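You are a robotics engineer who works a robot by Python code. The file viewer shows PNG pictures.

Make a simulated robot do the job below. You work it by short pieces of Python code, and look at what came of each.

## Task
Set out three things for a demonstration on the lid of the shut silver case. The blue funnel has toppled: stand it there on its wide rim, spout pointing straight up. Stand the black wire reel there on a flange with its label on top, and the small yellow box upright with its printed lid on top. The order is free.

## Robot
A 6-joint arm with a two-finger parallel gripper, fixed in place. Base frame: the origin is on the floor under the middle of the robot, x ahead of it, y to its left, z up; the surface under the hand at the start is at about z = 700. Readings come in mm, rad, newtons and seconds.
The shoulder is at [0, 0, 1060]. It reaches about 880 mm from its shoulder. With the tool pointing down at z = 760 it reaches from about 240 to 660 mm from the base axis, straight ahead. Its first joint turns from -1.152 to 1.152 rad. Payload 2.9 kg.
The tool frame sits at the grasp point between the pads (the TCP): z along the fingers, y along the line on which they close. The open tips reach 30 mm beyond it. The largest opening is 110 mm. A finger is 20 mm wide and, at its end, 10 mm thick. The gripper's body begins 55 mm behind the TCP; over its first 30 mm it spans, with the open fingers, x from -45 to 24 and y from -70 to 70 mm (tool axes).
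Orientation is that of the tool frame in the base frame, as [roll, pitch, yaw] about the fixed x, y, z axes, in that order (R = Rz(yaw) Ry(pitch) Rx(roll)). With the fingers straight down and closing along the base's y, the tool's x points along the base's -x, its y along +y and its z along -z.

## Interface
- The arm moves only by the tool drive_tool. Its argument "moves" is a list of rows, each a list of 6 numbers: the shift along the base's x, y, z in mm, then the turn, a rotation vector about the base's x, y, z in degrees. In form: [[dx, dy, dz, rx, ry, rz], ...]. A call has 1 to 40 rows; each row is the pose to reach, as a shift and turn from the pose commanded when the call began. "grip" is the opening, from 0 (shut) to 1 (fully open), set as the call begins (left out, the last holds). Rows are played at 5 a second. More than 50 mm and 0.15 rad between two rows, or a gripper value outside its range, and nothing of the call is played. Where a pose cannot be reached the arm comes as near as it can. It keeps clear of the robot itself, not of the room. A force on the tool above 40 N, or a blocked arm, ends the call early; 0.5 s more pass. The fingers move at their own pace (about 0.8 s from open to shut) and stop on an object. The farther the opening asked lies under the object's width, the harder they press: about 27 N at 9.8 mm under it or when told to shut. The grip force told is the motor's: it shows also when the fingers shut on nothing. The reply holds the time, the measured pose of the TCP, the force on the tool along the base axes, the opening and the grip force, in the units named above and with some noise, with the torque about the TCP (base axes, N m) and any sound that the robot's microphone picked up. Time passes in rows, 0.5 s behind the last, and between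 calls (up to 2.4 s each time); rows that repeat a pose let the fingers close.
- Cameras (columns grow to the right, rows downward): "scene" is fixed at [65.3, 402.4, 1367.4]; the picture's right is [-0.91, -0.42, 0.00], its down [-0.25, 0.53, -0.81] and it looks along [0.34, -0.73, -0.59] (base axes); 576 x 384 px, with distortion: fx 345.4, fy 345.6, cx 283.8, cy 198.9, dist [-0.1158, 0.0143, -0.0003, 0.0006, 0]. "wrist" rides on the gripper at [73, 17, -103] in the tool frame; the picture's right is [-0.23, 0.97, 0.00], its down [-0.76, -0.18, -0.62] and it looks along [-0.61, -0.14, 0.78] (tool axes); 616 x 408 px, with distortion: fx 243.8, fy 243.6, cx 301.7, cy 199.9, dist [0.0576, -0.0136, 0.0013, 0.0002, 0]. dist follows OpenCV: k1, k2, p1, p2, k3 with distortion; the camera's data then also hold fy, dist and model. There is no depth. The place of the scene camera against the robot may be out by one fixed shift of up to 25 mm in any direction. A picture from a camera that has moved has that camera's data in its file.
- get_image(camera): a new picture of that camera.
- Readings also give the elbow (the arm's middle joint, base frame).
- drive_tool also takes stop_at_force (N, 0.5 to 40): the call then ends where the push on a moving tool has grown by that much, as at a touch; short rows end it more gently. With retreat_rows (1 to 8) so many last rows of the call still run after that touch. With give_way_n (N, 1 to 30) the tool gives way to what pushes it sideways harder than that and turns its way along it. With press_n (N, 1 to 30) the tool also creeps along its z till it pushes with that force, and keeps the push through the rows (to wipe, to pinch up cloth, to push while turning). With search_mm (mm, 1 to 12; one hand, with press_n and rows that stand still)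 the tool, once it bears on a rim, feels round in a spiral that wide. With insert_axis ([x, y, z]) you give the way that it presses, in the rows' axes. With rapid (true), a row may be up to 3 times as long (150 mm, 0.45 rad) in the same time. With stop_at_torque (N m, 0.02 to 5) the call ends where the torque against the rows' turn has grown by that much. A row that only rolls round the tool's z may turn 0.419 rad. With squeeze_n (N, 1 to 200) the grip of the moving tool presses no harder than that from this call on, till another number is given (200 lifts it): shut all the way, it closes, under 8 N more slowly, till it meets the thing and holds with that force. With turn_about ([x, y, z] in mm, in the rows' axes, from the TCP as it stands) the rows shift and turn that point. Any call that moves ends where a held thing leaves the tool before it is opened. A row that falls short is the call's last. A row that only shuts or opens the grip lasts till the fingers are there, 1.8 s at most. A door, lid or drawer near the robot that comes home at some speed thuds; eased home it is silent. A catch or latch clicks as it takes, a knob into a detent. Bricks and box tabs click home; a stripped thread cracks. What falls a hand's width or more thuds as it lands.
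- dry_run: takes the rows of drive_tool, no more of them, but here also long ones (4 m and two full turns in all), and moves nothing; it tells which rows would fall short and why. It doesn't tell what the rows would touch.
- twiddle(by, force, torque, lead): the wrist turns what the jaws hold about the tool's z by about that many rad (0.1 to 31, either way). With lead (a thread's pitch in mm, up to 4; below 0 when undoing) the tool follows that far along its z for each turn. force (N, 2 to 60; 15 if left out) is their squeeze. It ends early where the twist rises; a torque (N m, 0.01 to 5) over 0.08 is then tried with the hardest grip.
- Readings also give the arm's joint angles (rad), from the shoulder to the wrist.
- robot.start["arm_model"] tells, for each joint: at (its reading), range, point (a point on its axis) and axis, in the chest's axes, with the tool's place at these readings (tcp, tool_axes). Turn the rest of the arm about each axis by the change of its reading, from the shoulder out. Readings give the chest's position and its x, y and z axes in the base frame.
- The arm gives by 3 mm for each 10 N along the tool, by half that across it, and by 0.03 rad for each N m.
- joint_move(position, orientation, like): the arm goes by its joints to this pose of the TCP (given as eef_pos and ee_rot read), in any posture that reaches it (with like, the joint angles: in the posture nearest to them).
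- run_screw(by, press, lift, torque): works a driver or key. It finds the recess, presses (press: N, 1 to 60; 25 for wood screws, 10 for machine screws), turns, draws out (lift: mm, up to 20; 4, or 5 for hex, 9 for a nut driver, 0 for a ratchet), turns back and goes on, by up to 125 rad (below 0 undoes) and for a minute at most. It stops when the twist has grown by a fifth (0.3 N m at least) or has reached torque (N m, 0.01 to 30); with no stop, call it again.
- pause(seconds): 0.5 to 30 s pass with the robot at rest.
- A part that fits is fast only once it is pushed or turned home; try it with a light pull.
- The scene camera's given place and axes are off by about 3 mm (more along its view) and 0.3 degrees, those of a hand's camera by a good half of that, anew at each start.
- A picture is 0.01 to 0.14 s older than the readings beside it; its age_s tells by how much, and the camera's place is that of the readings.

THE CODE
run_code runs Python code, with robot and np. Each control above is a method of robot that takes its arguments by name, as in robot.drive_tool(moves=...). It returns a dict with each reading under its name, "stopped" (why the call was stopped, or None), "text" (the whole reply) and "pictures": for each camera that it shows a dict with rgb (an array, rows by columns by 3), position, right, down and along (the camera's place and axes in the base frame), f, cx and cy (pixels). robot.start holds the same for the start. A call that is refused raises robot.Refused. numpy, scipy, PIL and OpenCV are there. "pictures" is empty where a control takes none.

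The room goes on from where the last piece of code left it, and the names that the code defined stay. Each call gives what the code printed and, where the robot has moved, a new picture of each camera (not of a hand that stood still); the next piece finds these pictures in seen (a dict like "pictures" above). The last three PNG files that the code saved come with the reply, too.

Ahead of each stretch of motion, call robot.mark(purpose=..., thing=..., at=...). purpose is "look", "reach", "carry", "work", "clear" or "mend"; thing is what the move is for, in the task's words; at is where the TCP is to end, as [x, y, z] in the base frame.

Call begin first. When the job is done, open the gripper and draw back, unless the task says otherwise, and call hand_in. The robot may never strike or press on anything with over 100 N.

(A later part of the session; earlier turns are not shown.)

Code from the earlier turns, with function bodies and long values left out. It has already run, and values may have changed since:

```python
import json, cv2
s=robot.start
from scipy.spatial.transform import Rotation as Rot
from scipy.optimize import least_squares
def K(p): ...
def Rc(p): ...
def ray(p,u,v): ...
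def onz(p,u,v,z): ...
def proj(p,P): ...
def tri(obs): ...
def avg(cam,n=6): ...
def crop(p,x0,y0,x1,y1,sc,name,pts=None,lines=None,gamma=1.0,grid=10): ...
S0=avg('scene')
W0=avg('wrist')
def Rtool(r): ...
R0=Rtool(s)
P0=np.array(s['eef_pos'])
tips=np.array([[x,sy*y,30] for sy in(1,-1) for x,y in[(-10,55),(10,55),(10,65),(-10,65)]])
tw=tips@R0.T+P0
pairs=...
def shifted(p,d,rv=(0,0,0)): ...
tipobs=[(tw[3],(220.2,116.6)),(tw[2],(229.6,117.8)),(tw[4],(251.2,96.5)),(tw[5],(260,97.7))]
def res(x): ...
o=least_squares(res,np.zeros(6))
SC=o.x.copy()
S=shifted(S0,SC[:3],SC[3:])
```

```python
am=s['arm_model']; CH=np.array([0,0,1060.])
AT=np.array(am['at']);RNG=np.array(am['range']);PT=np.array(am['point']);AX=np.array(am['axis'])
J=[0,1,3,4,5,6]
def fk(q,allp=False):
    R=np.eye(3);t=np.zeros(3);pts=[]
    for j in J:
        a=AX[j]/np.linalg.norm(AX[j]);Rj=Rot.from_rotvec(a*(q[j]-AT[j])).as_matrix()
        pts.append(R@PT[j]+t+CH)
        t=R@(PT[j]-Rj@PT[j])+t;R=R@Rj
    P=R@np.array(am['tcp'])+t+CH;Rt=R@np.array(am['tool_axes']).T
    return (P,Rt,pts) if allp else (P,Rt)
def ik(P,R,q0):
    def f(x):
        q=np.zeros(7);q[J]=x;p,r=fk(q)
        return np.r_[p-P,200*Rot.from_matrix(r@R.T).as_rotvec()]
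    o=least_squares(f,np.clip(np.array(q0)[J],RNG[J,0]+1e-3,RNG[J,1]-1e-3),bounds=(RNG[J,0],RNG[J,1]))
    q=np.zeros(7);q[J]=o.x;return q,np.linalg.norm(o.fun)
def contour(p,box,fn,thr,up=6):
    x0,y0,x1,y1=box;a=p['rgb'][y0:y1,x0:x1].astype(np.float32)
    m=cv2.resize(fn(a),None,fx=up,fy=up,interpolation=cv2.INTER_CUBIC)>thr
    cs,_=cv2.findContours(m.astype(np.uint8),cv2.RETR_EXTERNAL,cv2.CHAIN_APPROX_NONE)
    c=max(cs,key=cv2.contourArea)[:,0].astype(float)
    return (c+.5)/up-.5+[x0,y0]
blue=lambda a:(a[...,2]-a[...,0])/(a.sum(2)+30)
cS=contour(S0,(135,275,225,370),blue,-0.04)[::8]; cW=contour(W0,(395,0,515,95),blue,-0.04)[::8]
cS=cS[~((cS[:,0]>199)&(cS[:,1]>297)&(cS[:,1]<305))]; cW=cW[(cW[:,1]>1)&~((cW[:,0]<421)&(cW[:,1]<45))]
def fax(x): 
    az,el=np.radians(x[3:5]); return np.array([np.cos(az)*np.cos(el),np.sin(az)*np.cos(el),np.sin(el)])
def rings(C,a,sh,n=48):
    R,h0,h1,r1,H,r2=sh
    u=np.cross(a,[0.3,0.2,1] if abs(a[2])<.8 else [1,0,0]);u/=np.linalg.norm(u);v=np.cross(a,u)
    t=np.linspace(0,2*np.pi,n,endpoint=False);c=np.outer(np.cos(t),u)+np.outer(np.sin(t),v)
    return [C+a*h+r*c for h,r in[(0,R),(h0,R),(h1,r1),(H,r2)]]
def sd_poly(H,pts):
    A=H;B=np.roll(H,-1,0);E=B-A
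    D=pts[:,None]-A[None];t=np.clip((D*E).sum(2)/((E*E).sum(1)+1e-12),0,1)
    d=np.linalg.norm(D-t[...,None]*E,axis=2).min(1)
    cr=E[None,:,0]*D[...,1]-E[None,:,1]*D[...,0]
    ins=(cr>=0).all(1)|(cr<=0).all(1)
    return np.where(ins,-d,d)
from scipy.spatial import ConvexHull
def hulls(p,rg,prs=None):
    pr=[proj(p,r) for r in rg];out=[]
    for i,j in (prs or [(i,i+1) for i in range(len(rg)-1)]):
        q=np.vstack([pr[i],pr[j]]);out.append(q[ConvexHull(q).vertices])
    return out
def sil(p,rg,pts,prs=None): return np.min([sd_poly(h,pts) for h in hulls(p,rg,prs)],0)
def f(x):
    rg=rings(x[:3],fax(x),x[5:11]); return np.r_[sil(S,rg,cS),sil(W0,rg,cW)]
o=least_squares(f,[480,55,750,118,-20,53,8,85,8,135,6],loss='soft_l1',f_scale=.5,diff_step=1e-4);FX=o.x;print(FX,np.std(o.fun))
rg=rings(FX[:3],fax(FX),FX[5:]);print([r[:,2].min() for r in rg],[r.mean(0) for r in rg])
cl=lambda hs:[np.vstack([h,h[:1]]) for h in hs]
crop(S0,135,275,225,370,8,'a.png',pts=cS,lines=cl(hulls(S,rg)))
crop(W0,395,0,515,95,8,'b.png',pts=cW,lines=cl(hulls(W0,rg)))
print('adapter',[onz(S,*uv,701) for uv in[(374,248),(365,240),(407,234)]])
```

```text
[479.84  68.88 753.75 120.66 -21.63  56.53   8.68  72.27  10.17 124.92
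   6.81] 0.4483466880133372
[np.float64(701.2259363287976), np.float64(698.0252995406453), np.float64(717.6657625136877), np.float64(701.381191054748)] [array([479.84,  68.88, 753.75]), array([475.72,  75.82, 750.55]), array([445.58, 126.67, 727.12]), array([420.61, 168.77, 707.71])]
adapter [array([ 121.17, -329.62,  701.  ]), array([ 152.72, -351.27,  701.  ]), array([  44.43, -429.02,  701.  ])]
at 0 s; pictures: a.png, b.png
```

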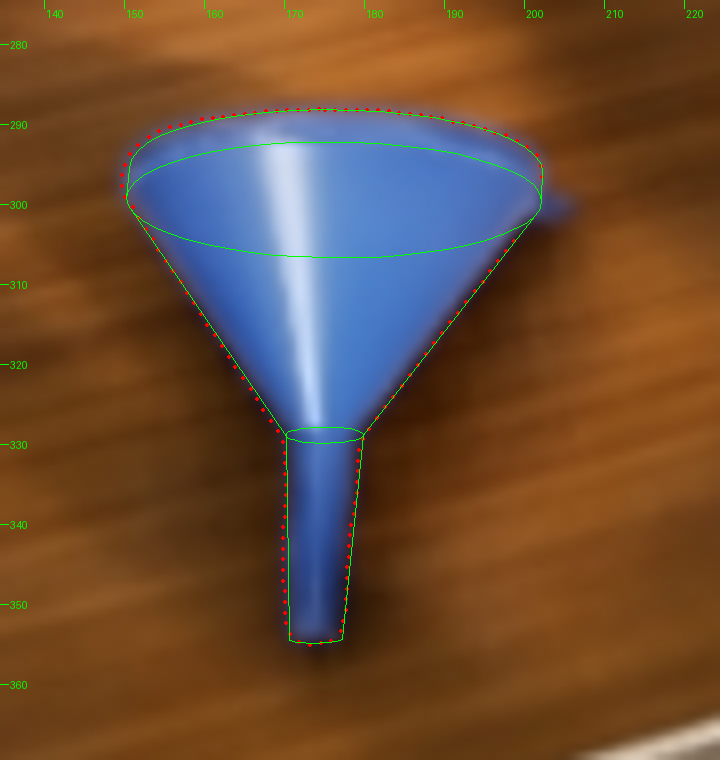

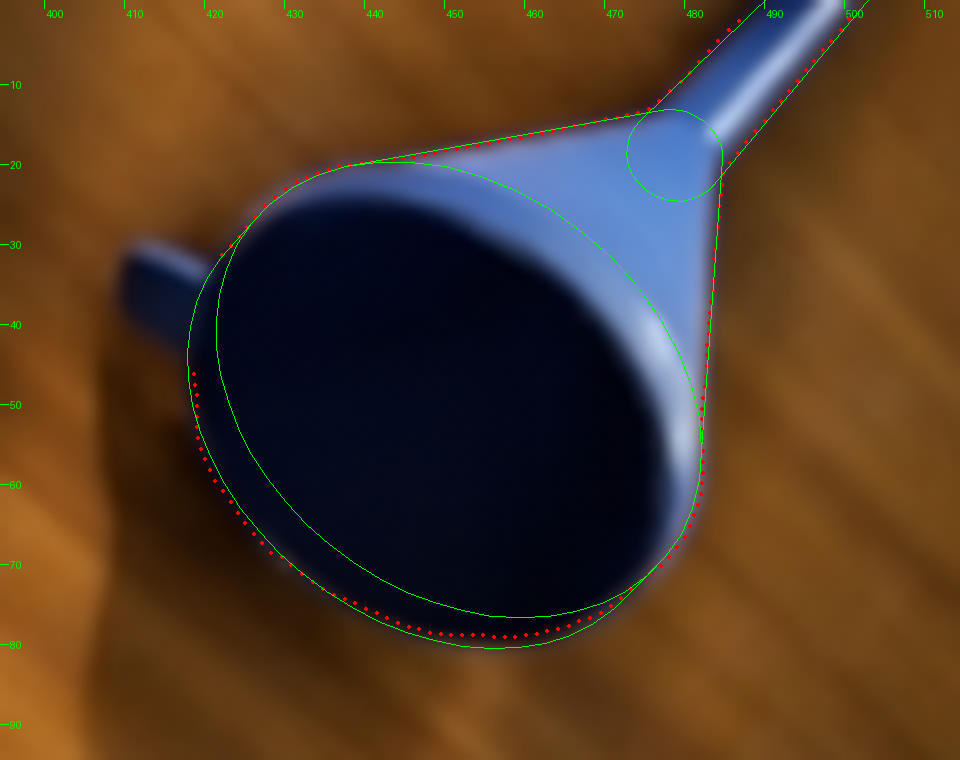

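```python
FL=np.array([450,-198.]);e1=np.array([-.717,-.697]);e2=np.array([.697,-.717])
lid=lambda a,b,z:np.r_[FL+a*e1+b*e2,z]
def dirv(az,el): az,el=np.radians([az,el]);return np.array([np.cos(az)*np.cos(el),np.sin(az)*np.cos(el),np.sin(el)])
def Rtilt(head,el,camtop):
    z=dirv(head,el); x=dirv(head,el+90)*(1 if camtop else -1); return np.c_[x,np.cross(z,x),z]
Rdown=lambda yaw:Rtilt(yaw,-90,False)
q0=np.array(s['joint angles'])
for n,P,R in [('reel',[163.5,-230,740],Rdown(-46)),('reel up',[163.5,-230,850],Rdown(-46)),('reel up2',[163.5,-230,920],Rdown(-46)),('reel pl',lid(325,105,893),Rdown(-46)),('box',[283.5,-139,738],Rdown(-46)),('box up',[283.5,-139,920],Rdown(-46)),('box pl',lid(220,105,891),Rdown(-46))]:
    print(n,np.array(P),*ik(np.array(P),R,q0))
a=fax(FX);G=FX[:3]+a*88
for th in (90,80,70,60,50):
  for top in (True,False):
    R=Rtilt(FX[3]-180,-FX[4]-th,top);P=G-R[:,2]*15
    q,e=ik(P,R,[-.3,1,0,1.3,0,.8,0])
    best=min([ik(P,R,[-.3,1,0,1.3,0,.8,k]) for k in(-2,0,2)],key=lambda t:t[1])
    print(th,top,'pick',best[0],round(best[1],1))
    for hd in (-38,-60):
        R=Rtilt(hd,-90+th,not top);P=lid(100,110,853+88)-R[:,2]*15
        best=min([ik(P,R,[.6,.8,0,2,0,-.8,k]) for k in(-2,0,2)],key=lambda t:t[1])
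        print('        place',hd,best[0],round(best[1],1))
```

```text
reel [ 163.5 -230.   740. ] [ 0.95  0.94  0.    2.4   0.   -0.19 -0.15] 1.3320832651854723e-13
reel up [ 163.5 -230.   850. ] [ 0.95  0.55  0.    2.47  0.    0.12 -0.15] 2.8769630409981686e-13
reel up2 [ 163.5 -230.   920. ] [ 0.95  0.31  0.    2.45  0.    0.38 -0.15] 1.414267485565138e-13
reel pl [ 290.16 -499.81  893.  ] [ 1.04  0.92  0.    1.29  0.    0.93 -0.24] 1.3168540691784597e-13
box [ 283.5 -139.   738. ] [ 0.46  0.94  0.    2.29  0.   -0.09  0.35] 1.1805181770125936e-11
box up [ 283.5 -139.   920. ] [0.46 0.36 0.   2.34 0.   0.43 0.35] 1.8753120647113142e-13
box pl [ 365.44 -426.62  891.  ] [ 0.86  0.89  0.    1.38  0.    0.88 -0.06] 5.856935807749941e-14
90 True pick [-0.53  1.07  0.    1.8   0.39  0.25 -1.68] 0.0
        place -38 [ 0.67  0.94  0.    2.16 -0.15 -1.53 -0.15] 0.0
        place -60 [ 0.27  1.08  0.    2.01  1.47 -0.79  1.46] 8.1
90 False pick [-0.53  1.07  0.    1.8   0.39  0.25  1.47] 0.0
        place -38 [ 0.67  0.94  0.    2.16 -0.15 -1.53  2.99] 0.0
        place -60 [ 0.27  1.08  0.    2.01  1.47 -0.79 -1.68] 8.1
80 True pick [-0.63  1.13  0.    1.77  0.57  0.26 -1.62] 0.0
        place -38 [ 0.62  0.84  0.    2.18  0.15 -1.27  0.15] 0.0
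        place -60 [ 0.29  0.96  0.    2.06  1.2  -0.76  1.22] 0.0
80 False pick [-0.63  1.13  0.    1.77  0.57  0.26  1.52] 0.0
        place -38 [ 0.62  0.84  0.    2.18  0.15 -1.27 -2.99] 0.0
        place -60 [ 0.29  0.96  0.    2.06  1.2  -0.76 -1.92] 0.0
70 True pick [-0.72  1.2   0.    1.71  0.75  0.29 -1.59] 0.0
        place -38 [ 0.64  0.74  0.    2.17  0.05 -0.99  0.05] 0.0
        place -60 [ 0.33  0.82  0.    2.07  0.88 -0.64  0.92] 0.0
70 False pick [-0.72  1.2   0.    1.71  0.75  0.29  1.55] 0.0
        place -38 [ 0.61  0.74  0.    2.17  0.14 -0.99 -3.  ] 4.7
        place -60 [ 0.33  0.82  0.    2.07  0.88 -0.64 -2.22] 0.0
60 True pick [-0.79  1.3   0.    1.63  0.93  0.33 -1.58] 0.0
        place -38 [ 0.64  0.66  0.    2.12  0.03 -0.69  0.03] 0.0
        place -60 [ 0.38  0.72  0.    2.04  0.64 -0.46  0.69] 0.0
60 False pick [-0.79  1.3   0.    1.63  0.93  0.33  1.56] 0.0
        place -38 [ 0.59  0.67  0.    2.13  0.13 -0.7  -3.  ] 9.8
        place -60 [ 0.38  0.72  0.    2.04  0.64 -0.46 -2.45] 0.0
50 True pick [-0.85  1.41  0.    1.53  1.12  0.37 -1.61] 0.0
        place -38 [ 0.64  0.61  0.    2.04  0.02 -0.39  0.02] 0.0
        place -60 [ 0.44  0.66  0.    1.97  0.47 -0.23  0.54] 0.0
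50 False pick [-0.85  1.41  0.    1.53  1.12  0.37  1.53] 0.0
        place -38 [ 0.59  0.62  0.    2.05  0.12 -0.4  -3.  ] 15.0
        place -60 [ 0.44  0.66  0.    1.97  0.47 -0.23 -2.6 ] 0.0
at 0 s; pictures: none, as the robot has not moved
```

```python
from scipy.spatial.transform import Slerp
from scipy.interpolate import CubicSpline, BSpline
CMD=[P0.copy(),Rdown(0)]
def bez(ctrl,t):
    ctrl=np.array(ctrl,float);n=len(ctrl);k=min(3,n-1)
    kn=np.r_[np.zeros(k),np.linspace(0,1,n-k+1),np.ones(k)]
    return BSpline(kn,ctrl,k)(t)
def ss(t): t=np.clip(t,0,1);return t*t*(3-2*t)
def timed(Ps,Rs,v=42,w=0.125,ramp=3):
    dp=np.linalg.norm(np.diff(Ps,axis=0),axis=1);dr=(Rs[1:]*Rs[:-1].inv()).magnitude()
    c=np.r_[0,np.cumsum(np.maximum(dp/v,dr/w)+1e-9)];L=c[-1]
    n=2
    while True:
        i=np.arange(n)+.5;sp=np.minimum(1,np.minimum(i,n-i)/ramp)
        if sp.sum()>=L:break
        n+=1
    u=np.minimum(np.cumsum(sp)/sp.sum()*L,L)
    Pn=np.c_[[np.interp(u,c,Ps[:,k]) for k in range(3)]].T
    return list(zip(Pn,Slerp(c,Rs)(u).as_matrix()))
def path(ctrl,R1=None,rspan=(0,1),start=None,**kw):
    st=start or CMD
    t=np.linspace(0,1,300);Ps=bez([st[0]]+[np.array(c,float) for c in ctrl],t)
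    d=np.r_[0,np.cumsum(np.linalg.norm(np.diff(Ps,axis=0),axis=1))];d/=d[-1]
    R1=st[1] if R1 is None else R1
    Rs=Slerp([0,1],Rot.from_matrix([st[1],R1]))(ss((d-rspan[0])/(rspan[1]-rspan[0])))
    return timed(Ps,Rs,**kw)
def rows(poses): return [list(map(float,np.r_[P-CMD[0],np.degrees(Rot.from_matrix(R@CMD[1].T).as_rotvec())])) for P,R in poses]
def go(poses,**kw):
    global last
    r=robot.drive_tool(moves=rows(poses),**kw);last=r
    if r['stopped']: CMD[0]=np.array(r['eef_pos']);CMD[1]=Rtool(r)
    else: CMD[0]=np.array(poses[-1][0]);CMD[1]=poses[-1][1]
    print(len(poses),'rows |',r['stopped'],'| pos',r['eef_pos'],'cmd',CMD[0],'roterr',np.degrees(Rot.from_matrix(Rtool(r)@poses[-1][1].T).as_rotvec()),'F',r['contact_force'],'M',r['moment'],'gap',r['finger_gap'],r['finger_force'])
    ex=[l for l in r['text'].split('\n') if l.split(':')[0] not in s]
    if ex: print(ex)
    return r
RD=Rdown(-46)
p=path([[200,-225,980],[163.5,-230,890],[163.5,-230,815]],RD,rspan=(0,.85))
print(robot.dry_run(moves=rows(p))['text'])
robot.mark(purpose='reach',thing='black wire reel',at=[163.5,-230,738])
r=go(p,grip=0.9)
```

```text
every row is in reach
14 rows | None | pos [161.1, -231.1, 816.1] cmd [ 163.5 -230.   815. ] roterr [ 0.23 -0.07 -0.04] F [0.1, 0.2, -1.7] M [0.0, 0.02, 0.0] gap 99.0 0.2
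["joints allow a turn about the tool's z of: [3.142, -2.793]"]
at 3 s; pictures: scene, wrist
```

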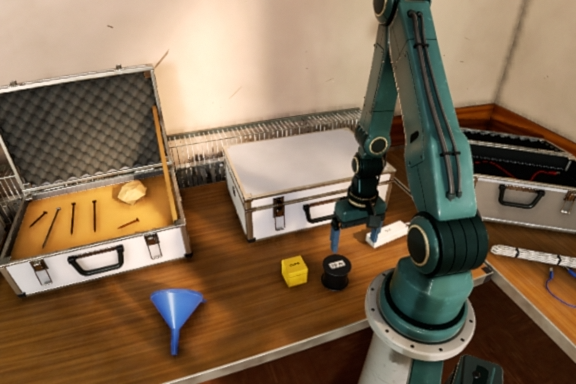

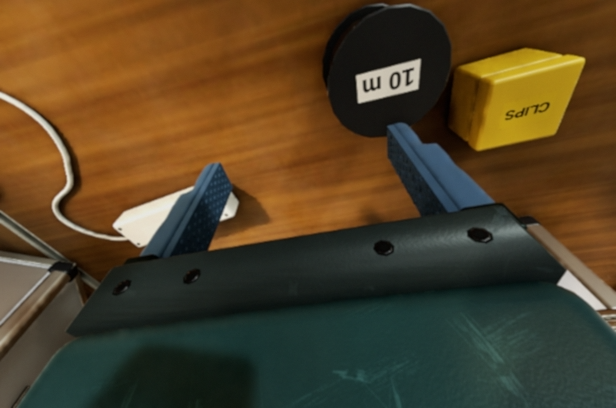

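```python
print(last['text'])
S1=shifted(avg('scene'),SC[:3],SC[3:]);W1=avg('wrist')
rr=robot.get_image(camera='wrist');print(rr['text'])
crop(S1,270,190,410,305,8,'a.png',gamma=.7)
crop(W1,300,0,600,170,4,'b.png',gamma=.7,grid=20)
print(W1['position'])
```

```text
time: 3.4
eef_pos: [161.1, -231.1, 816.1]
ee_rot: [3.138, -0.002, 2.338]
contact_force: [0.1, 0.2, -1.7]
moment: [0.0, 0.02, 0.0]
finger_gap: 99.0
finger_force: 0.2
joint angles: [0.962, 0.672, 0.0, 2.461, -0.003, 0.012, -0.157]
elbow: [142.5, -203.4, 1330.3]
joints allow a turn about the tool's z of: [3.142, -2.793]
chest position: [-0.7, -0.0, 1060.8]
chest axes: [[1.0, 0.0, 0.0], [0.0, 1.0, 0.0], [0.0, 0.0, 1.0]]
taken
[ 124.3 -167.4  918.8]
at 3 s; pictures: a.png, b.png
```

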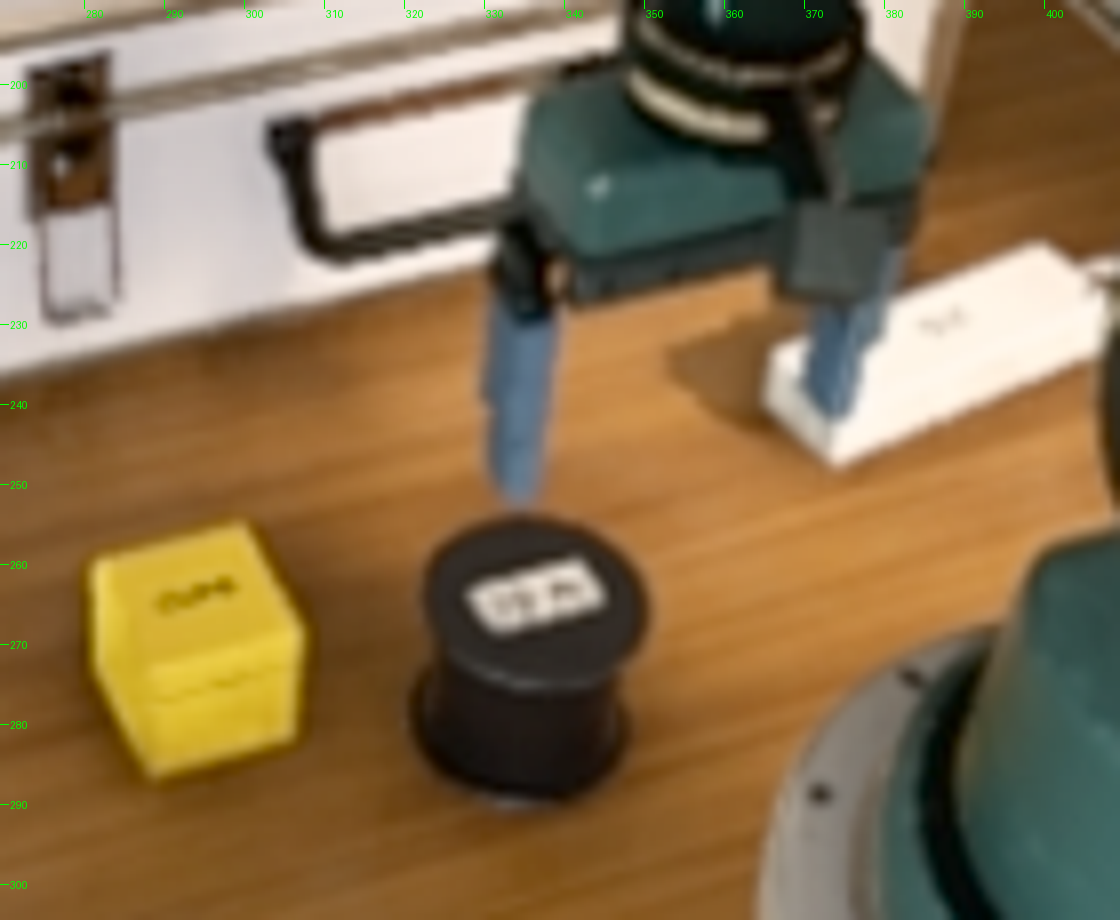

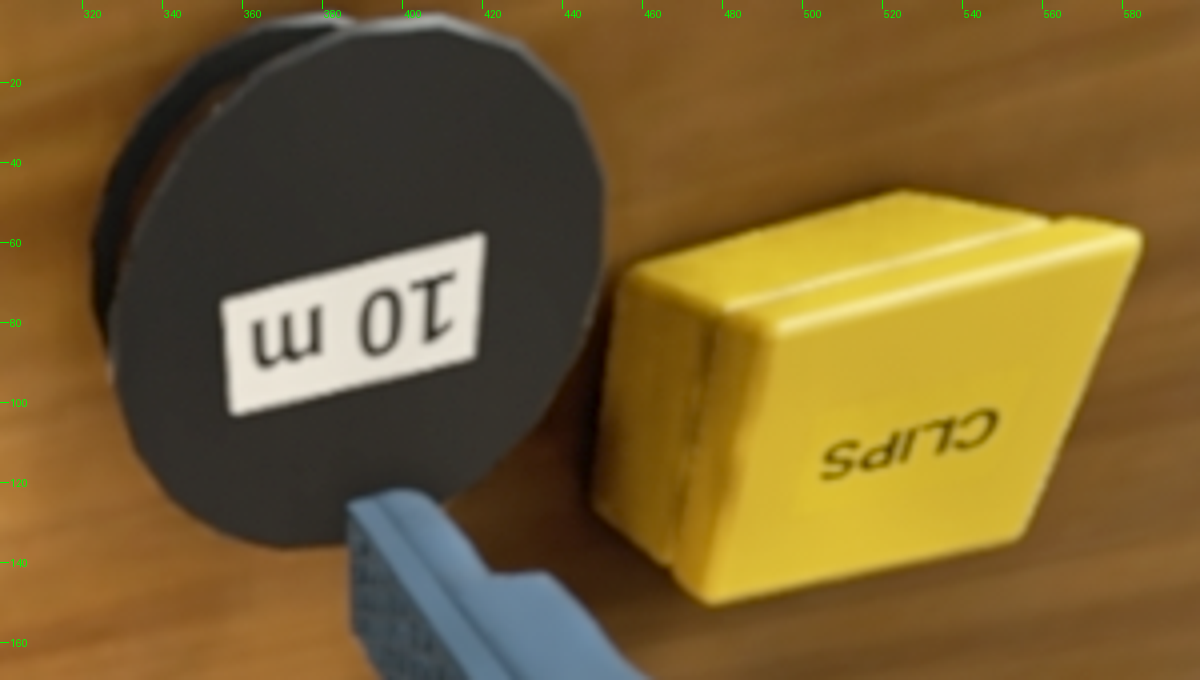

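```python
pairs1={'lab1':((327.7,263.7),(418.3,88.3)),'lab2':((331.3,268.8),(420.8,57.6)),'lab3':((345.5,264),(354.4,74.3)),'lab4':((342,258.8),(357,103.4)),
'bx1':((281,259.5),(555,134.5)),'bx2':((288.6,273),(585,58)),'bx3':((307.5,268),(493.5,80.5)),'bx4':((300,254.7),(476.5,151)),
'bb2':((288.6,287),(525,46.5)),'bb3':((306.3,282),(456,66))}
for k,(a,b) in pairs1.items(): print(k,*tri([(S1,*a),(W1,*b)]))
top=[(408,2.5),(430,10),(444,26),(450.5,46),(450,62),(445,82),(435,101),(420,118),(372,136.5),(355,134),(340,123),(330,108),(327,90),(329,72),(339,47),(353,27),(370,12)]
for z in (753,756,759):
    X=np.array([onz(W1,*uv,z) for uv in top])
    o=least_squares(lambda x:np.linalg.norm(X[:,:2]-x[:2],axis=1)-x[2],[180,-170,35]);print(z,o.x,np.std(o.fun))
bot=[(322.5,62),(325,46),(335,28),(350,12),(365,4.5),(378,3)]
X=np.array([onz(W1,*uv,702) for uv in bot]);o=least_squares(lambda x:np.linalg.norm(X[:,:2]-x[:2],axis=1)-35,[180,-170]);print(o.x,np.std(o.fun))
print([onz(W1,*b,750) for k,(a,b) in pairs1.items() if 'bx' in k])
print([onz(W1,*b,701) for b in [(525,46.5),(456,66),(447,126)]])
r=last;Rl=Rtool(r);print(proj(S1,np.array([[0,54.5,30],[0,-54.5,30],[10,54.5,30],[10,-54.5,30]])@Rl.T+r['eef_pos']))
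print(fk(np.array(r['joint angles']))[0], W1['position']-Rl@np.array([73,17,-103]), W0['position']-R0@np.array([73,17,-103]))
```

```text
lab1 [ 206.51 -166.1   758.12] [np.float64(0.20527207697943128), np.float64(0.20527207697938318)]
lab2 [ 193.95 -154.03  758.68] [np.float64(0.7419420580161845), np.float64(0.7419420580161538)]
lab3 [ 166.33 -178.96  762.92] [np.float64(0.31398913229919495), np.float64(0.31398913229913994)]
lab4 [ 178.32 -190.75  763.91] [np.float64(0.4727698713630141), np.float64(0.4727698713630725)]
bx1 [ 320.01 -140.42  746.85] [np.float64(0.3499888660814773), np.float64(0.3499888660814242)]
bx2 [ 283.5  -106.49  748.17] [np.float64(0.7838770551586022), np.float64(0.7838770551585291)]
bx3 [ 248.33 -140.1   748.93] [np.float64(0.5992038444066738), np.float64(0.5992038444065992)]
bx4 [ 283.49 -175.74  747.56] [np.float64(0.009558693412188115), np.float64(0.009558693412167842)]
bb2 [ 283.08 -106.17  697.67] [np.float64(0.11713413502411828), np.float64(0.11713413502424816)]
bb3 [ 249.41 -139.56  698.07] [np.float64(0.24576453681605742), np.float64(0.24576453681603122)]
753 [ 188.52 -172.9    36.38] 0.3560010037253418
756 [ 187.36 -172.8    35.72] 0.3495594897857948
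759 [ 186.2  -172.7    35.06] 0.34311797584625453
[ 186.85 -172.16] 0.20724272386063586
[array([ 315.96, -140.8 ,  750.  ]), array([ 280.81, -107.01,  750.  ]), array([ 246.86, -140.13,  750.  ]), array([ 281.24, -175.63,  750.  ])]
[array([ 280.56, -107.07,  701.  ]), array([ 248.02, -139.98,  701.  ]), array([ 282.18, -175.22,  701.  ])]
[[334.76 249.08]
 [373.61 239.1 ]
 [336.55 251.83]
 [375.65 241.66]]
[ 162.24 -231.31  815.69] [ 162.86 -231.34  815.59] [ 424.31 -173.73 1146.49]
at 3 s; pictures: none, as the robot has not moved
```

```python
RR=Rdown(-33);c=np.array([187,-171.7])
p=path([[*c,824],[*c,812],[*c,795],[*c,738]],RR,rspan=(0,.45),v=20,ramp=2)
for P,R in p: print(P)
robot.mark(purpose='reach',thing='black wire reel',at=[*map(float,c),738])
r=go(p)
```

```text
[ 165.13 -225.95  815.61]
[ 170.03 -213.8   817.32]
[ 176.59 -197.53  819.06]
[ 183.17 -181.2   819.27]
[ 187.  -171.7  808.5]
[ 187.   -171.7   790.87]
[ 187.   -171.7   773.25]
[ 187.   -171.7   755.62]
[ 187.   -171.7   742.41]
[ 187.  -171.7  738. ]
10 rows | None | pos [184.2, -171.0, 738.6] cmd [ 187.  -171.7  738. ] roterr [0.06 0.03 0.19] F [-0.4, 0.6, 0.0] M [0.03, -0.01, 0.0] gap 99.0 0.0
["joints allow a turn about the tool's z of: [3.142, -2.793]"]
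at 6 s; pictures: scene, wrist
```

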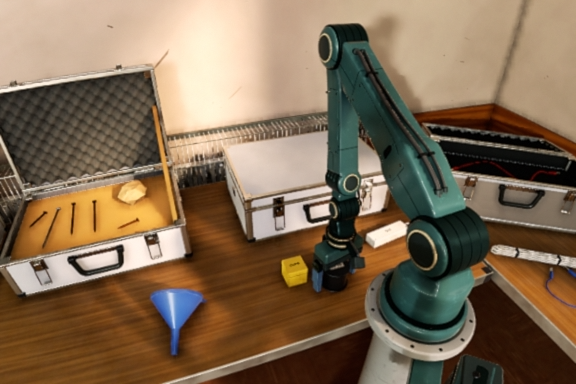

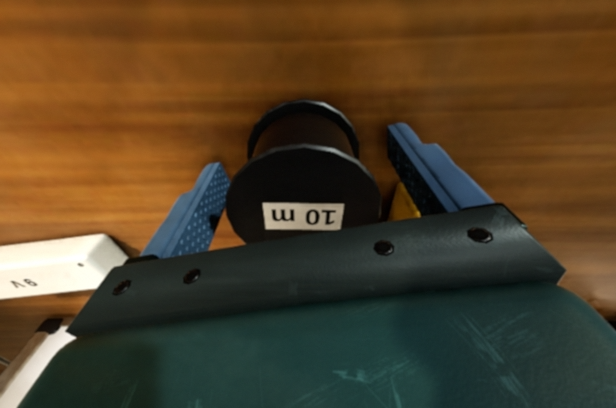

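```python
W2=avg('wrist',3)
t=np.linspace(0,2*np.pi,60)
circ=lambda c,r,z:np.c_[c[0]+r*np.cos(t),c[1]+r*np.sin(t),np.full_like(t,z)]
crop(W2,180,80,460,260,4,'a.png',gamma=.7,grid=20,lines=[proj(W2,circ((186.2,-172.6),35,z)) for z in (700,759)])
print(W2['position']-Rtool(last)@np.array([73,17,-103]),fk(np.array(last['joint angles']))[0])
for a,b in [((420.8,57.6),(344.5,203.5)),((354.4,74.3),(262.5,202)),((418.3,88.3),(341,230)),((357,103.4),(265,229.5))]:
    print(tri([(W1,*a),(W2,*b)]))
```

```text
[ 186.29 -170.53  737.82] [ 186.07 -171.58  738.19]
(array([ 196.66, -153.7 ,  754.98]), [np.float64(0.29920482200493104), np.float64(0.2992048220049339)])
(array([ 169.58, -179.57,  754.  ]), [np.float64(0.4992462392442843), np.float64(0.49924623924418315)])
(array([ 208.27, -165.8 ,  755.1 ]), [np.float64(0.45137772728075204), np.float64(0.45137772728076814)])
(array([ 181.3 , -191.93,  754.81]), [np.float64(0.32331884948829864), np.float64(0.32331884948827677)])
at 6 s; pictures: a.png
```

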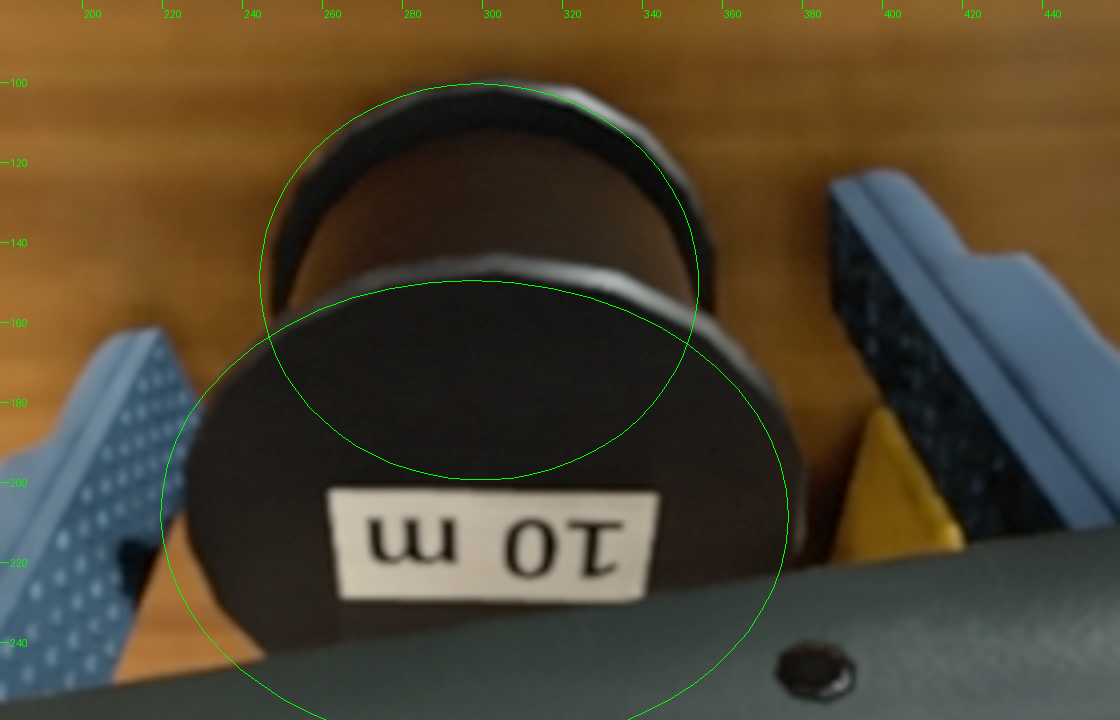

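```python
Pg=CMD[0]+[1.7,-1.1,-1]
r=go([(Pg,RR)]*4,grip=0,squeeze_n=20)
if 62<r['finger_gap']<74 and r['finger_force']>12:
    T=lid(325,110,906)
    p=path([[Pg[0],Pg[1],830],[205,-230,935],[T[0],T[1],960],T],v=42)
    for P,R in p: print(P)
    print(robot.dry_run(moves=rows(p))['text'])
    robot.mark(purpose='carry',thing='black wire reel',at=[float(T[0]),float(T[1]),890])
    r=go(p)
```

```text
4 rows | None | pos [187.3, -173.4, 737.0] cmd [ 188.7 -172.8  737. ] roterr [0.06 0.03 0.19] F [-0.7, -0.6, 0.6] M [-0.01, 0.0, -0.01] gap 71.6 5.5
['mean force: [0.19, 0.04, -0.22]', "joints allow a turn about the tool's z of: [3.142, -2.793]"]
at 7 s; pictures: scene, wrist
```

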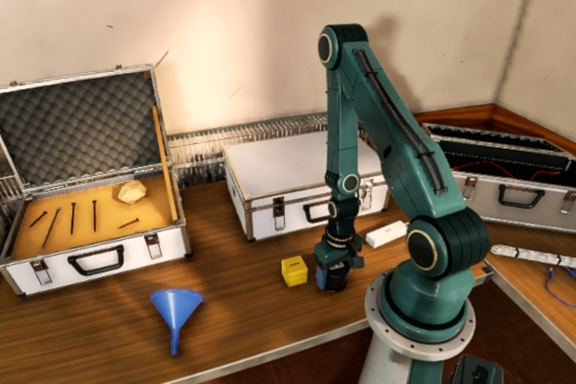

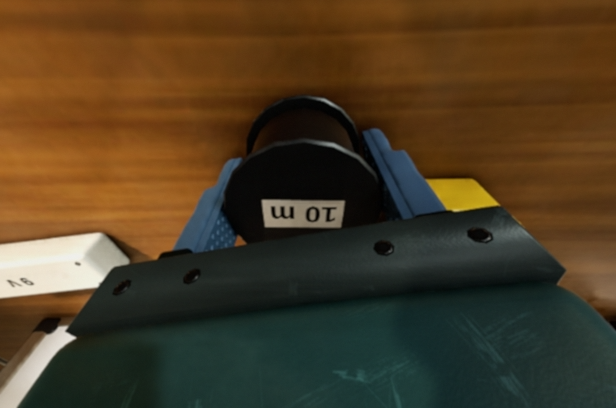

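```python
W3=seen['wrist']
T=lid(325,110,906)
p=path([[Pg[0],Pg[1],830],[205,-230,935],[T[0],T[1],960],T],v=42)
for P,R in p: print(P, (P[:2]-FL)@e2+35, P[2]-37)
d=robot.dry_run(moves=rows(p))['text'];print(d)
robot.mark(purpose='carry',thing='black wire reel',at=[float(T[0]),float(T[1]),890])
if 'every row' in d: r=go(p)
```

```text
[ 188.71 -172.85  743.68] -165.14721831242997 706.6846741235073
[ 188.95 -173.68  763.72] -164.38274245409005 726.7180960097842
[ 190.22 -178.01  796.81] -160.40082261449535 759.8128241836481
[ 193.82 -190.06  834.79] -149.24601992704137 797.7945811307186
[ 200.38 -211.56  867.83] -129.26580899169187 830.8341149147109
[ 209.55 -241.11  893.18] -101.6845884997999 856.1790187498286
[ 220.27 -275.17  911.34] -69.7920272789158 874.3404929423914
[ 231.76 -311.28  924.41] -35.888931311669126 887.4112849158438
[ 243.64 -348.39  933.91] -1.0071458126362813 896.9081950330169
[ 255.75 -386.08  940.24] 34.466322711158966 903.2351138374429
[ 268.02 -424.16  942.93] 70.31634194998205 905.9311044591789
[ 280.3  -462.17  940.1 ] 106.13354077754609 903.0983784196475
[ 289.87 -491.75  928.57] 134.0116367337318 891.5667795360611
[ 293.4  -502.64  912.62] 144.27907536588373 875.6210194742064
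[ 293.65 -503.39  906.  ] 144.98878000000002 869.0
every row is in reach
15 rows | None | pos [291.5, -503.9, 907.3] cmd [ 293.65 -503.39  906.  ] roterr [0.06 0.03 0.19] F [0.6, 0.6, -0.4] M [-0.02, 0.0, 0.01] gap 71.1 16.0
["joints allow a turn about the tool's z of: [3.491, -2.443]"]
at 10 s; pictures: scene, wrist
```

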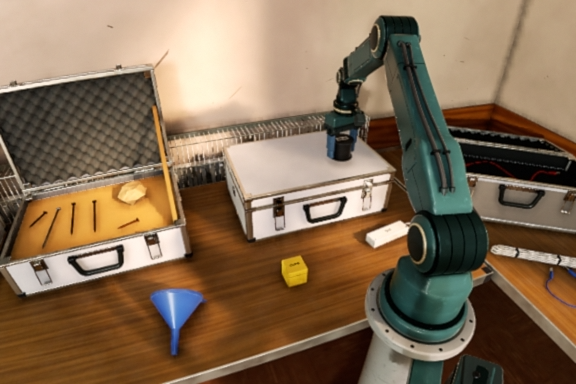

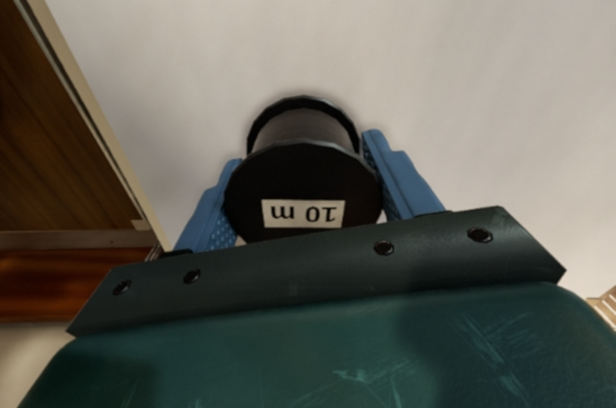

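```python
W4=seen['wrist']
dz=np.cumsum([4,4,3,3,2.5,2.5,2.5,2.5,2.5,2.5])
r=go([(CMD[0]-[0,0,d],RR) for d in dz],stop_at_force=3)
print(r['text']); print(fk(np.array(r['joint angles']))[0])
```

```text
10 rows | stopped in row 5: the force on the tool changed by as much as was asked; the commanded pose now lies on the row's line, as far along as the tool got | pos [293.0, -503.4, 895.6] cmd [ 293.  -503.4  895.6] roterr [ 0.03 -0.02  0.19] F [-0.7, 0.2, 0.4] M [0.0, 0.02, 0.0] gap 71.1 16.1
["joints allow a turn about the tool's z of: [3.491, -2.443]", "stopped in row 5: the force on the tool changed by as much as was asked; the commanded pose now lies on the row's line, as far along as the tool got"]
time: 11.8
eef_pos: [293.0, -503.4, 895.6]
ee_rot: [3.141, 0.0, 2.569]
contact_force: [-0.7, 0.2, 0.4]
moment: [0.0, 0.02, 0.0]
finger_gap: 71.1
finger_force: 16.1
joint angles: [1.044, 0.93, 0.0, 1.264, 0.002, 0.946, -0.471]
elbow: [157.8, -266.8, 1256.3]
joints allow a turn about the tool's z of: [3.491, -2.443]
chest position: [-0.7, -0.0, 1060.8]
chest axes: [[1.0, 0.0, 0.0], [0.0, 1.0, 0.0], [0.0, 0.0, 1.0]]
stopped in row 5: the force on the tool changed by as much as was asked; the commanded pose now lies on the row's line, as far along as the tool got
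[ 292.87 -504.21  896.29]
at 12 s; pictures: scene, wrist
```

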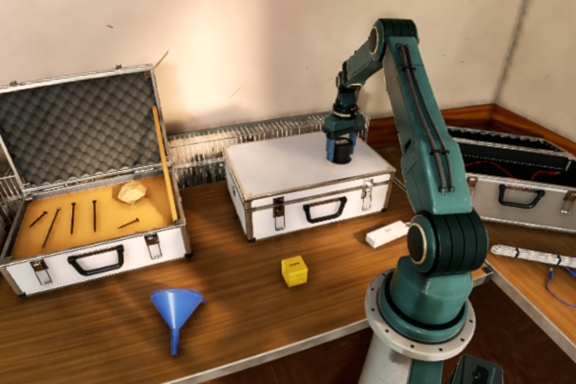

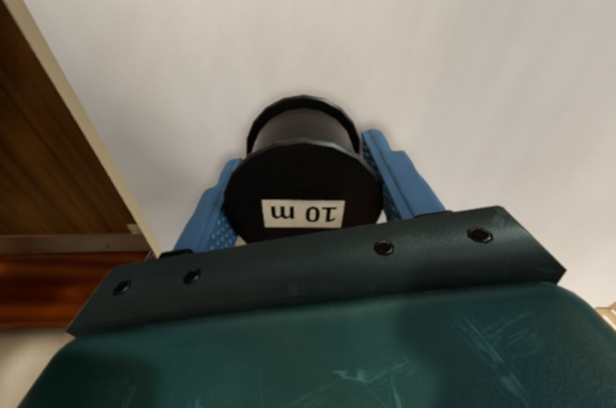

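```python
CMD[0]=np.array([T[0],T[1],895.8]);CMD[1]=RR
robot.mark(purpose='clear',thing='black wire reel',at=[float(T[0]),float(T[1]),965])
r=go([(CMD[0].copy(),RR)],grip=0.82)
RB=Rdown(-45.5);B=np.array([284,-140.5])
p=path([[T[0],T[1],950],[T[0],T[1]+5,990],[290,-330,965],[B[0],B[1]-15,915],[*B,850],[*B,803]],RB,rspan=(.2,.85))
for P,R in p: print(P,(P[:2]-FL)@e2)
if r['finger_gap']>85:
    robot.mark(purpose='reach',thing='small yellow box',at=[*map(float,B),737])
    r=go(p)
```

```text
1 rows | None | pos [293.0, -503.5, 895.6] cmd [ 293.65 -503.39  895.8 ] roterr [ 0.03 -0.02  0.19] F [-0.2, -0.5, -0.2] M [0.0, 0.0, -0.01] gap 90.4 0.1
['mean force: [-0.24, 0.31, -0.1]', "joints allow a turn about the tool's z of: [3.491, -2.443]"]
[ 293.64 -503.38  902.4 ] 109.97800887080543
[ 293.64 -503.    922.18] 109.70027886884915
[ 293.56 -498.22  954.7 ] 106.21987165317853
[ 292.96 -467.92  976.47] 84.0773501598256
[ 292.1  -428.43  976.93] 55.16309746686099
[ 291.18 -389.14  972.25] 26.35392950916236
[ 290.19 -350.2   965.28] -2.2639504993278314
[ 289.11 -311.53  956.88] -30.740333264310877
[ 287.94 -273.22  947.02] -59.01967849850242
[ 286.75 -235.58  934.86] -86.84122959030246
[ 285.58 -199.44  918.84] -113.56465486386992
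[ 284.61 -167.72  895.47] -136.98590485404873
[ 284.11 -147.75  861.68] -151.65068523903938
[ 284.01 -141.53  829.36] -156.18566483528915
[ 284.   -140.55  809.6 ] -156.89087454470425
[ 284.  -140.5  803. ] -156.9295
16 rows | None | pos [284.1, -140.5, 802.4] cmd [ 284.  -140.5  803. ] roterr [ 0.02 -0.11  0.09] F [-0.3, -0.5, -0.5] M [0.0, 0.01, 0.02] gap 90.4 0.1
["joints allow a turn about the tool's z of: [2.618, -3.316]"]
at 16 s; pictures: scene, wrist
```

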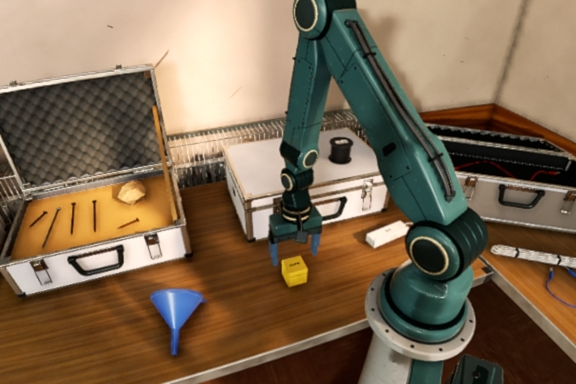

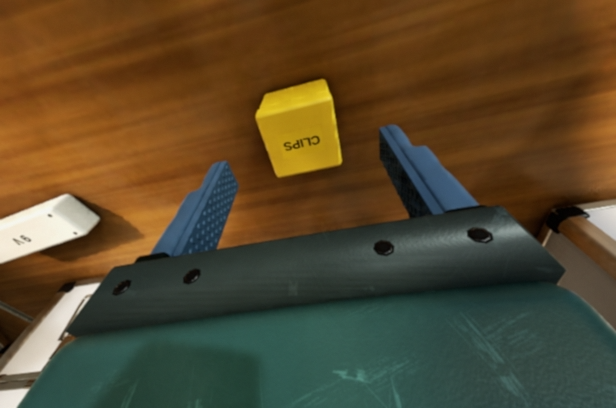

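```python
W5=avg('wrist',3);S5=shifted(avg('scene',4),SC[:3],SC[3:])
c5={'bx1':(342,164.5),'bx2':(333.5,98),'bx3':(255.5,117),'bx4':(277,177.5),'bb2':(326,78.5),'bb3':(264,93.5)}
crop(W5,240,65,360,190,7,'a.png',pts=list(c5.values()))
crop(S5,300,115,400,185,9,'b.png',gamma=.7)
X={}
for k in c5:
    X[k],e=tri([(W1,*pairs1[k][1]),(W5,*c5[k])]);print(k,X[k],e)
print(np.mean([X[k] for k in X if 'bx' in k],0))
Y=np.array([onz(W5,*c5[k],746) for k in c5 if 'bx' in k]);print(Y,Y.mean(0))
for i in range(4):
    d=Y[(i+1)%4]-Y[i];print(np.linalg.norm(d),np.degrees(np.arctan2(d[1],d[0])))
print(W5['position']-Rtool(last)@np.array([73,17,-103]),fk(np.array(last['joint angles']))[0])
```

```text
bx1 [ 321.77 -139.68  744.46] [np.float64(0.42240967926260037), np.float64(0.42240967926256556)]
bx2 [ 288.   -104.18  742.19] [np.float64(0.05660202469157067), np.float64(0.05660202469150492)]
bx3 [ 250.13 -139.62  745.79] [np.float64(0.25583849185199203), np.float64(0.2558384918519679)]
bx4 [ 284.94 -175.45  745.33] [np.float64(0.6048354882671492), np.float64(0.6048354882672131)]
bb2 [ 287.17 -104.48  691.74] [np.float64(0.03709213024760599), np.float64(0.0370921302475572)]
bb3 [ 249.98 -139.15  696.97] [np.float64(0.4459000700849745), np.float64(0.44590007008500365)]
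[ 286.21 -139.73  744.44]
[[ 320.71 -138.7   746.  ]
 [ 286.98 -103.45  746.  ]
 [ 250.28 -139.76  746.  ]
 [ 284.38 -174.44  746.  ]] [ 285.58 -139.09  746.  ]
48.78613026895147 133.74041752983806
51.625195231185394 -135.30925086930586
48.63713315359026 -45.484043417829255
50.96462190357735 44.53053220652242
[ 284.83 -138.38  803.15] [ 283.27 -140.66  802.99]
at 16 s; pictures: a.png, b.png
```

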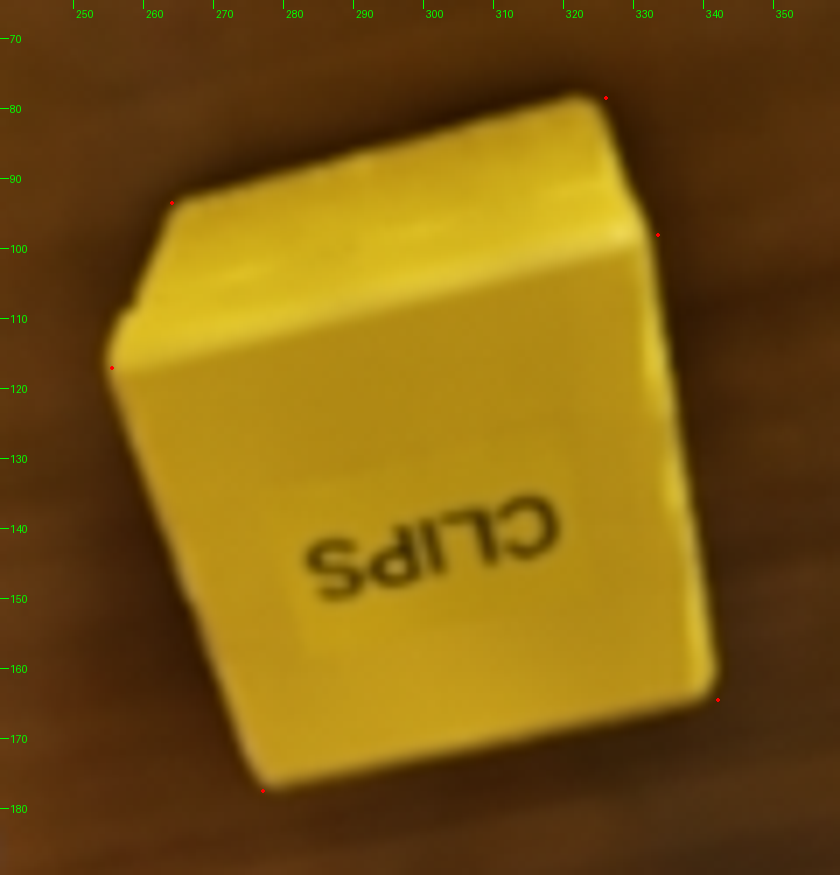

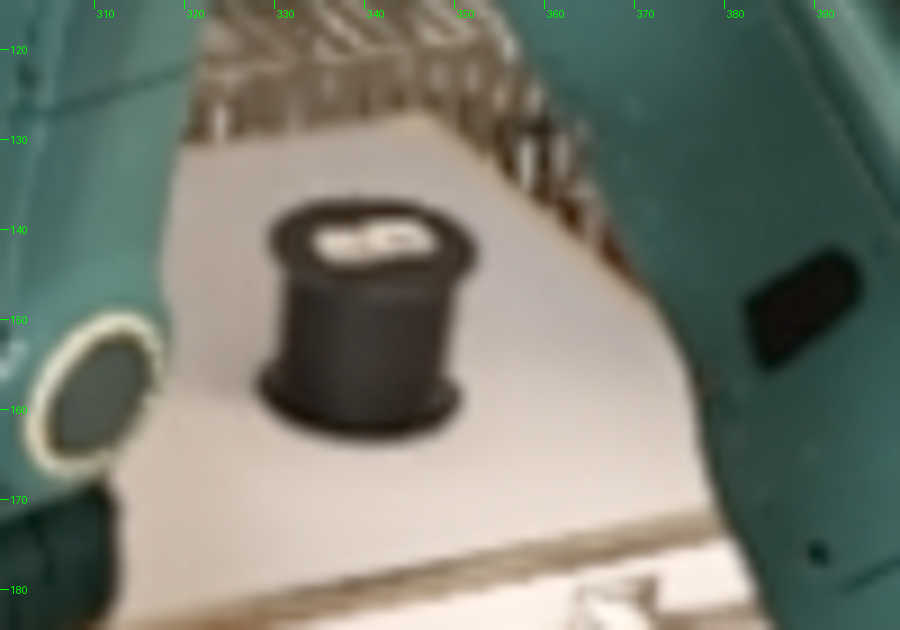

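```python
Pb=np.array([285,-140.3,735])
r=go(path([Pb],v=25,ramp=2),grip=0.66)
if not r['stopped']:
    r=go([(Pb,RB)],grip=0,squeeze_n=20)
```

```text
5 rows | None | pos [285.5, -141.7, 735.3] cmd [ 285.  -140.3  735. ] roterr [ 0.02 -0.11  0.09] F [0.0, -0.3, 0.4] M [0.01, 0.0, -0.01] gap 72.4 0.0
["joints allow a turn about the tool's z of: [2.618, -3.316]"]
1 rows | None | pos [285.4, -141.6, 735.1] cmd [ 285.  -140.3  735. ] roterr [ 0.02 -0.11  0.09] F [0.3, 0.1, 0.3] M [0.0, 0.01, 0.0] gap 50.0 15.6
['mean force: [0.01, 0.05, -0.09]', "joints allow a turn about the tool's z of: [2.618, -3.316]"]
at 19 s; pictures: scene, wrist
```

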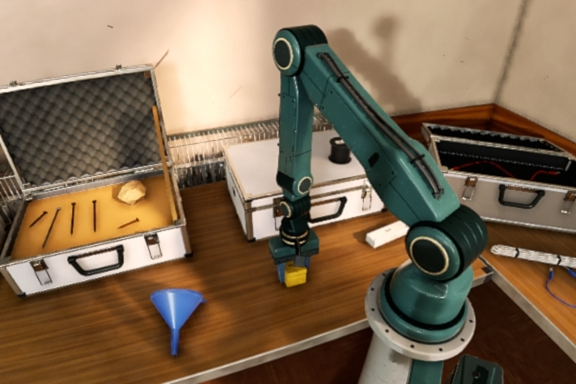

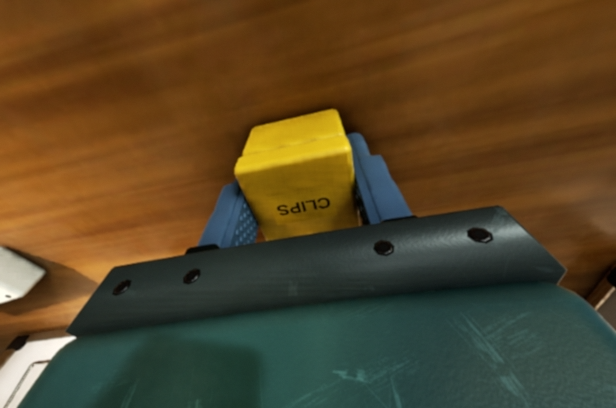

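```python
TB=lid(218,110,902)
p=path([[Pb[0],Pb[1],830],[295,-170,945],[TB[0],TB[1],960],TB],v=42)
for P,R in p: print(P, round((P[:2]-FL)@e2+25), round(P[2]-38))
robot.mark(purpose='carry',thing='small yellow box',at=[float(TB[0]),float(TB[1]),894])
r=go(p)
if not r['stopped'] and r['finger_gap']>45:
    dz=np.cumsum([2.5,2.5,2,2,2,2,2,2])
    r=go([(TB-[0,0,d],RB) for d in dz],stop_at_force=3)
    print(fk(np.array(r['joint angles']))[0])
```

```text
[ 285.01 -140.33  741.9 ] -131 704
[ 285.16 -140.8   762.59] -131 725
[ 286.02 -143.44  796.95] -128 759
[ 288.64 -151.79  837.34] -121 799
[ 294.04 -169.41  874.22] -104 836
[ 302.53 -197.64  902.99] -78 865
[ 312.92 -232.63  922.32] -46 884
[ 324.06 -270.44  934.81] -11 897
[ 335.51 -309.47  942.39] 25 904
[ 347.1  -349.08  945.05] 62 907
[ 358.61 -388.51  940.75] 98 903
[ 367.28 -418.23  926.36] 125 888
[ 370.17 -428.16  908.85] 134 871
[ 370.36 -428.82  902.  ] 135 864
14 rows | None | pos [369.2, -428.0, 900.7] cmd [ 370.36 -428.82  902.  ] roterr [ 0.02 -0.11  0.09] F [0.7, -0.5, 0.0] M [0.0, 0.02, -0.01] gap 50.0 15.9
["joints allow a turn about the tool's z of: [2.967, -2.793]"]
8 rows | stopped in row 6: the force on the tool changed by as much as was asked; the commanded pose now lies on the row's line, as far along as the tool got | pos [372.0, -428.6, 891.7] cmd [ 372.  -428.6  891.7] roterr [ 0.02 -0.11  0.09] F [0.0, 0.4, 0.4] M [0.0, -0.03, 0.04] gap 50.0 15.8
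["joints allow a turn about the tool's z of: [2.967, -2.793]", "stopped in row 6: the force on the tool changed by as much as was asked; the commanded pose now lies on the row's line, as far along as the tool got"]
[ 370.47 -428.83  892.42]
at 24 s; pictures: scene, wrist
```

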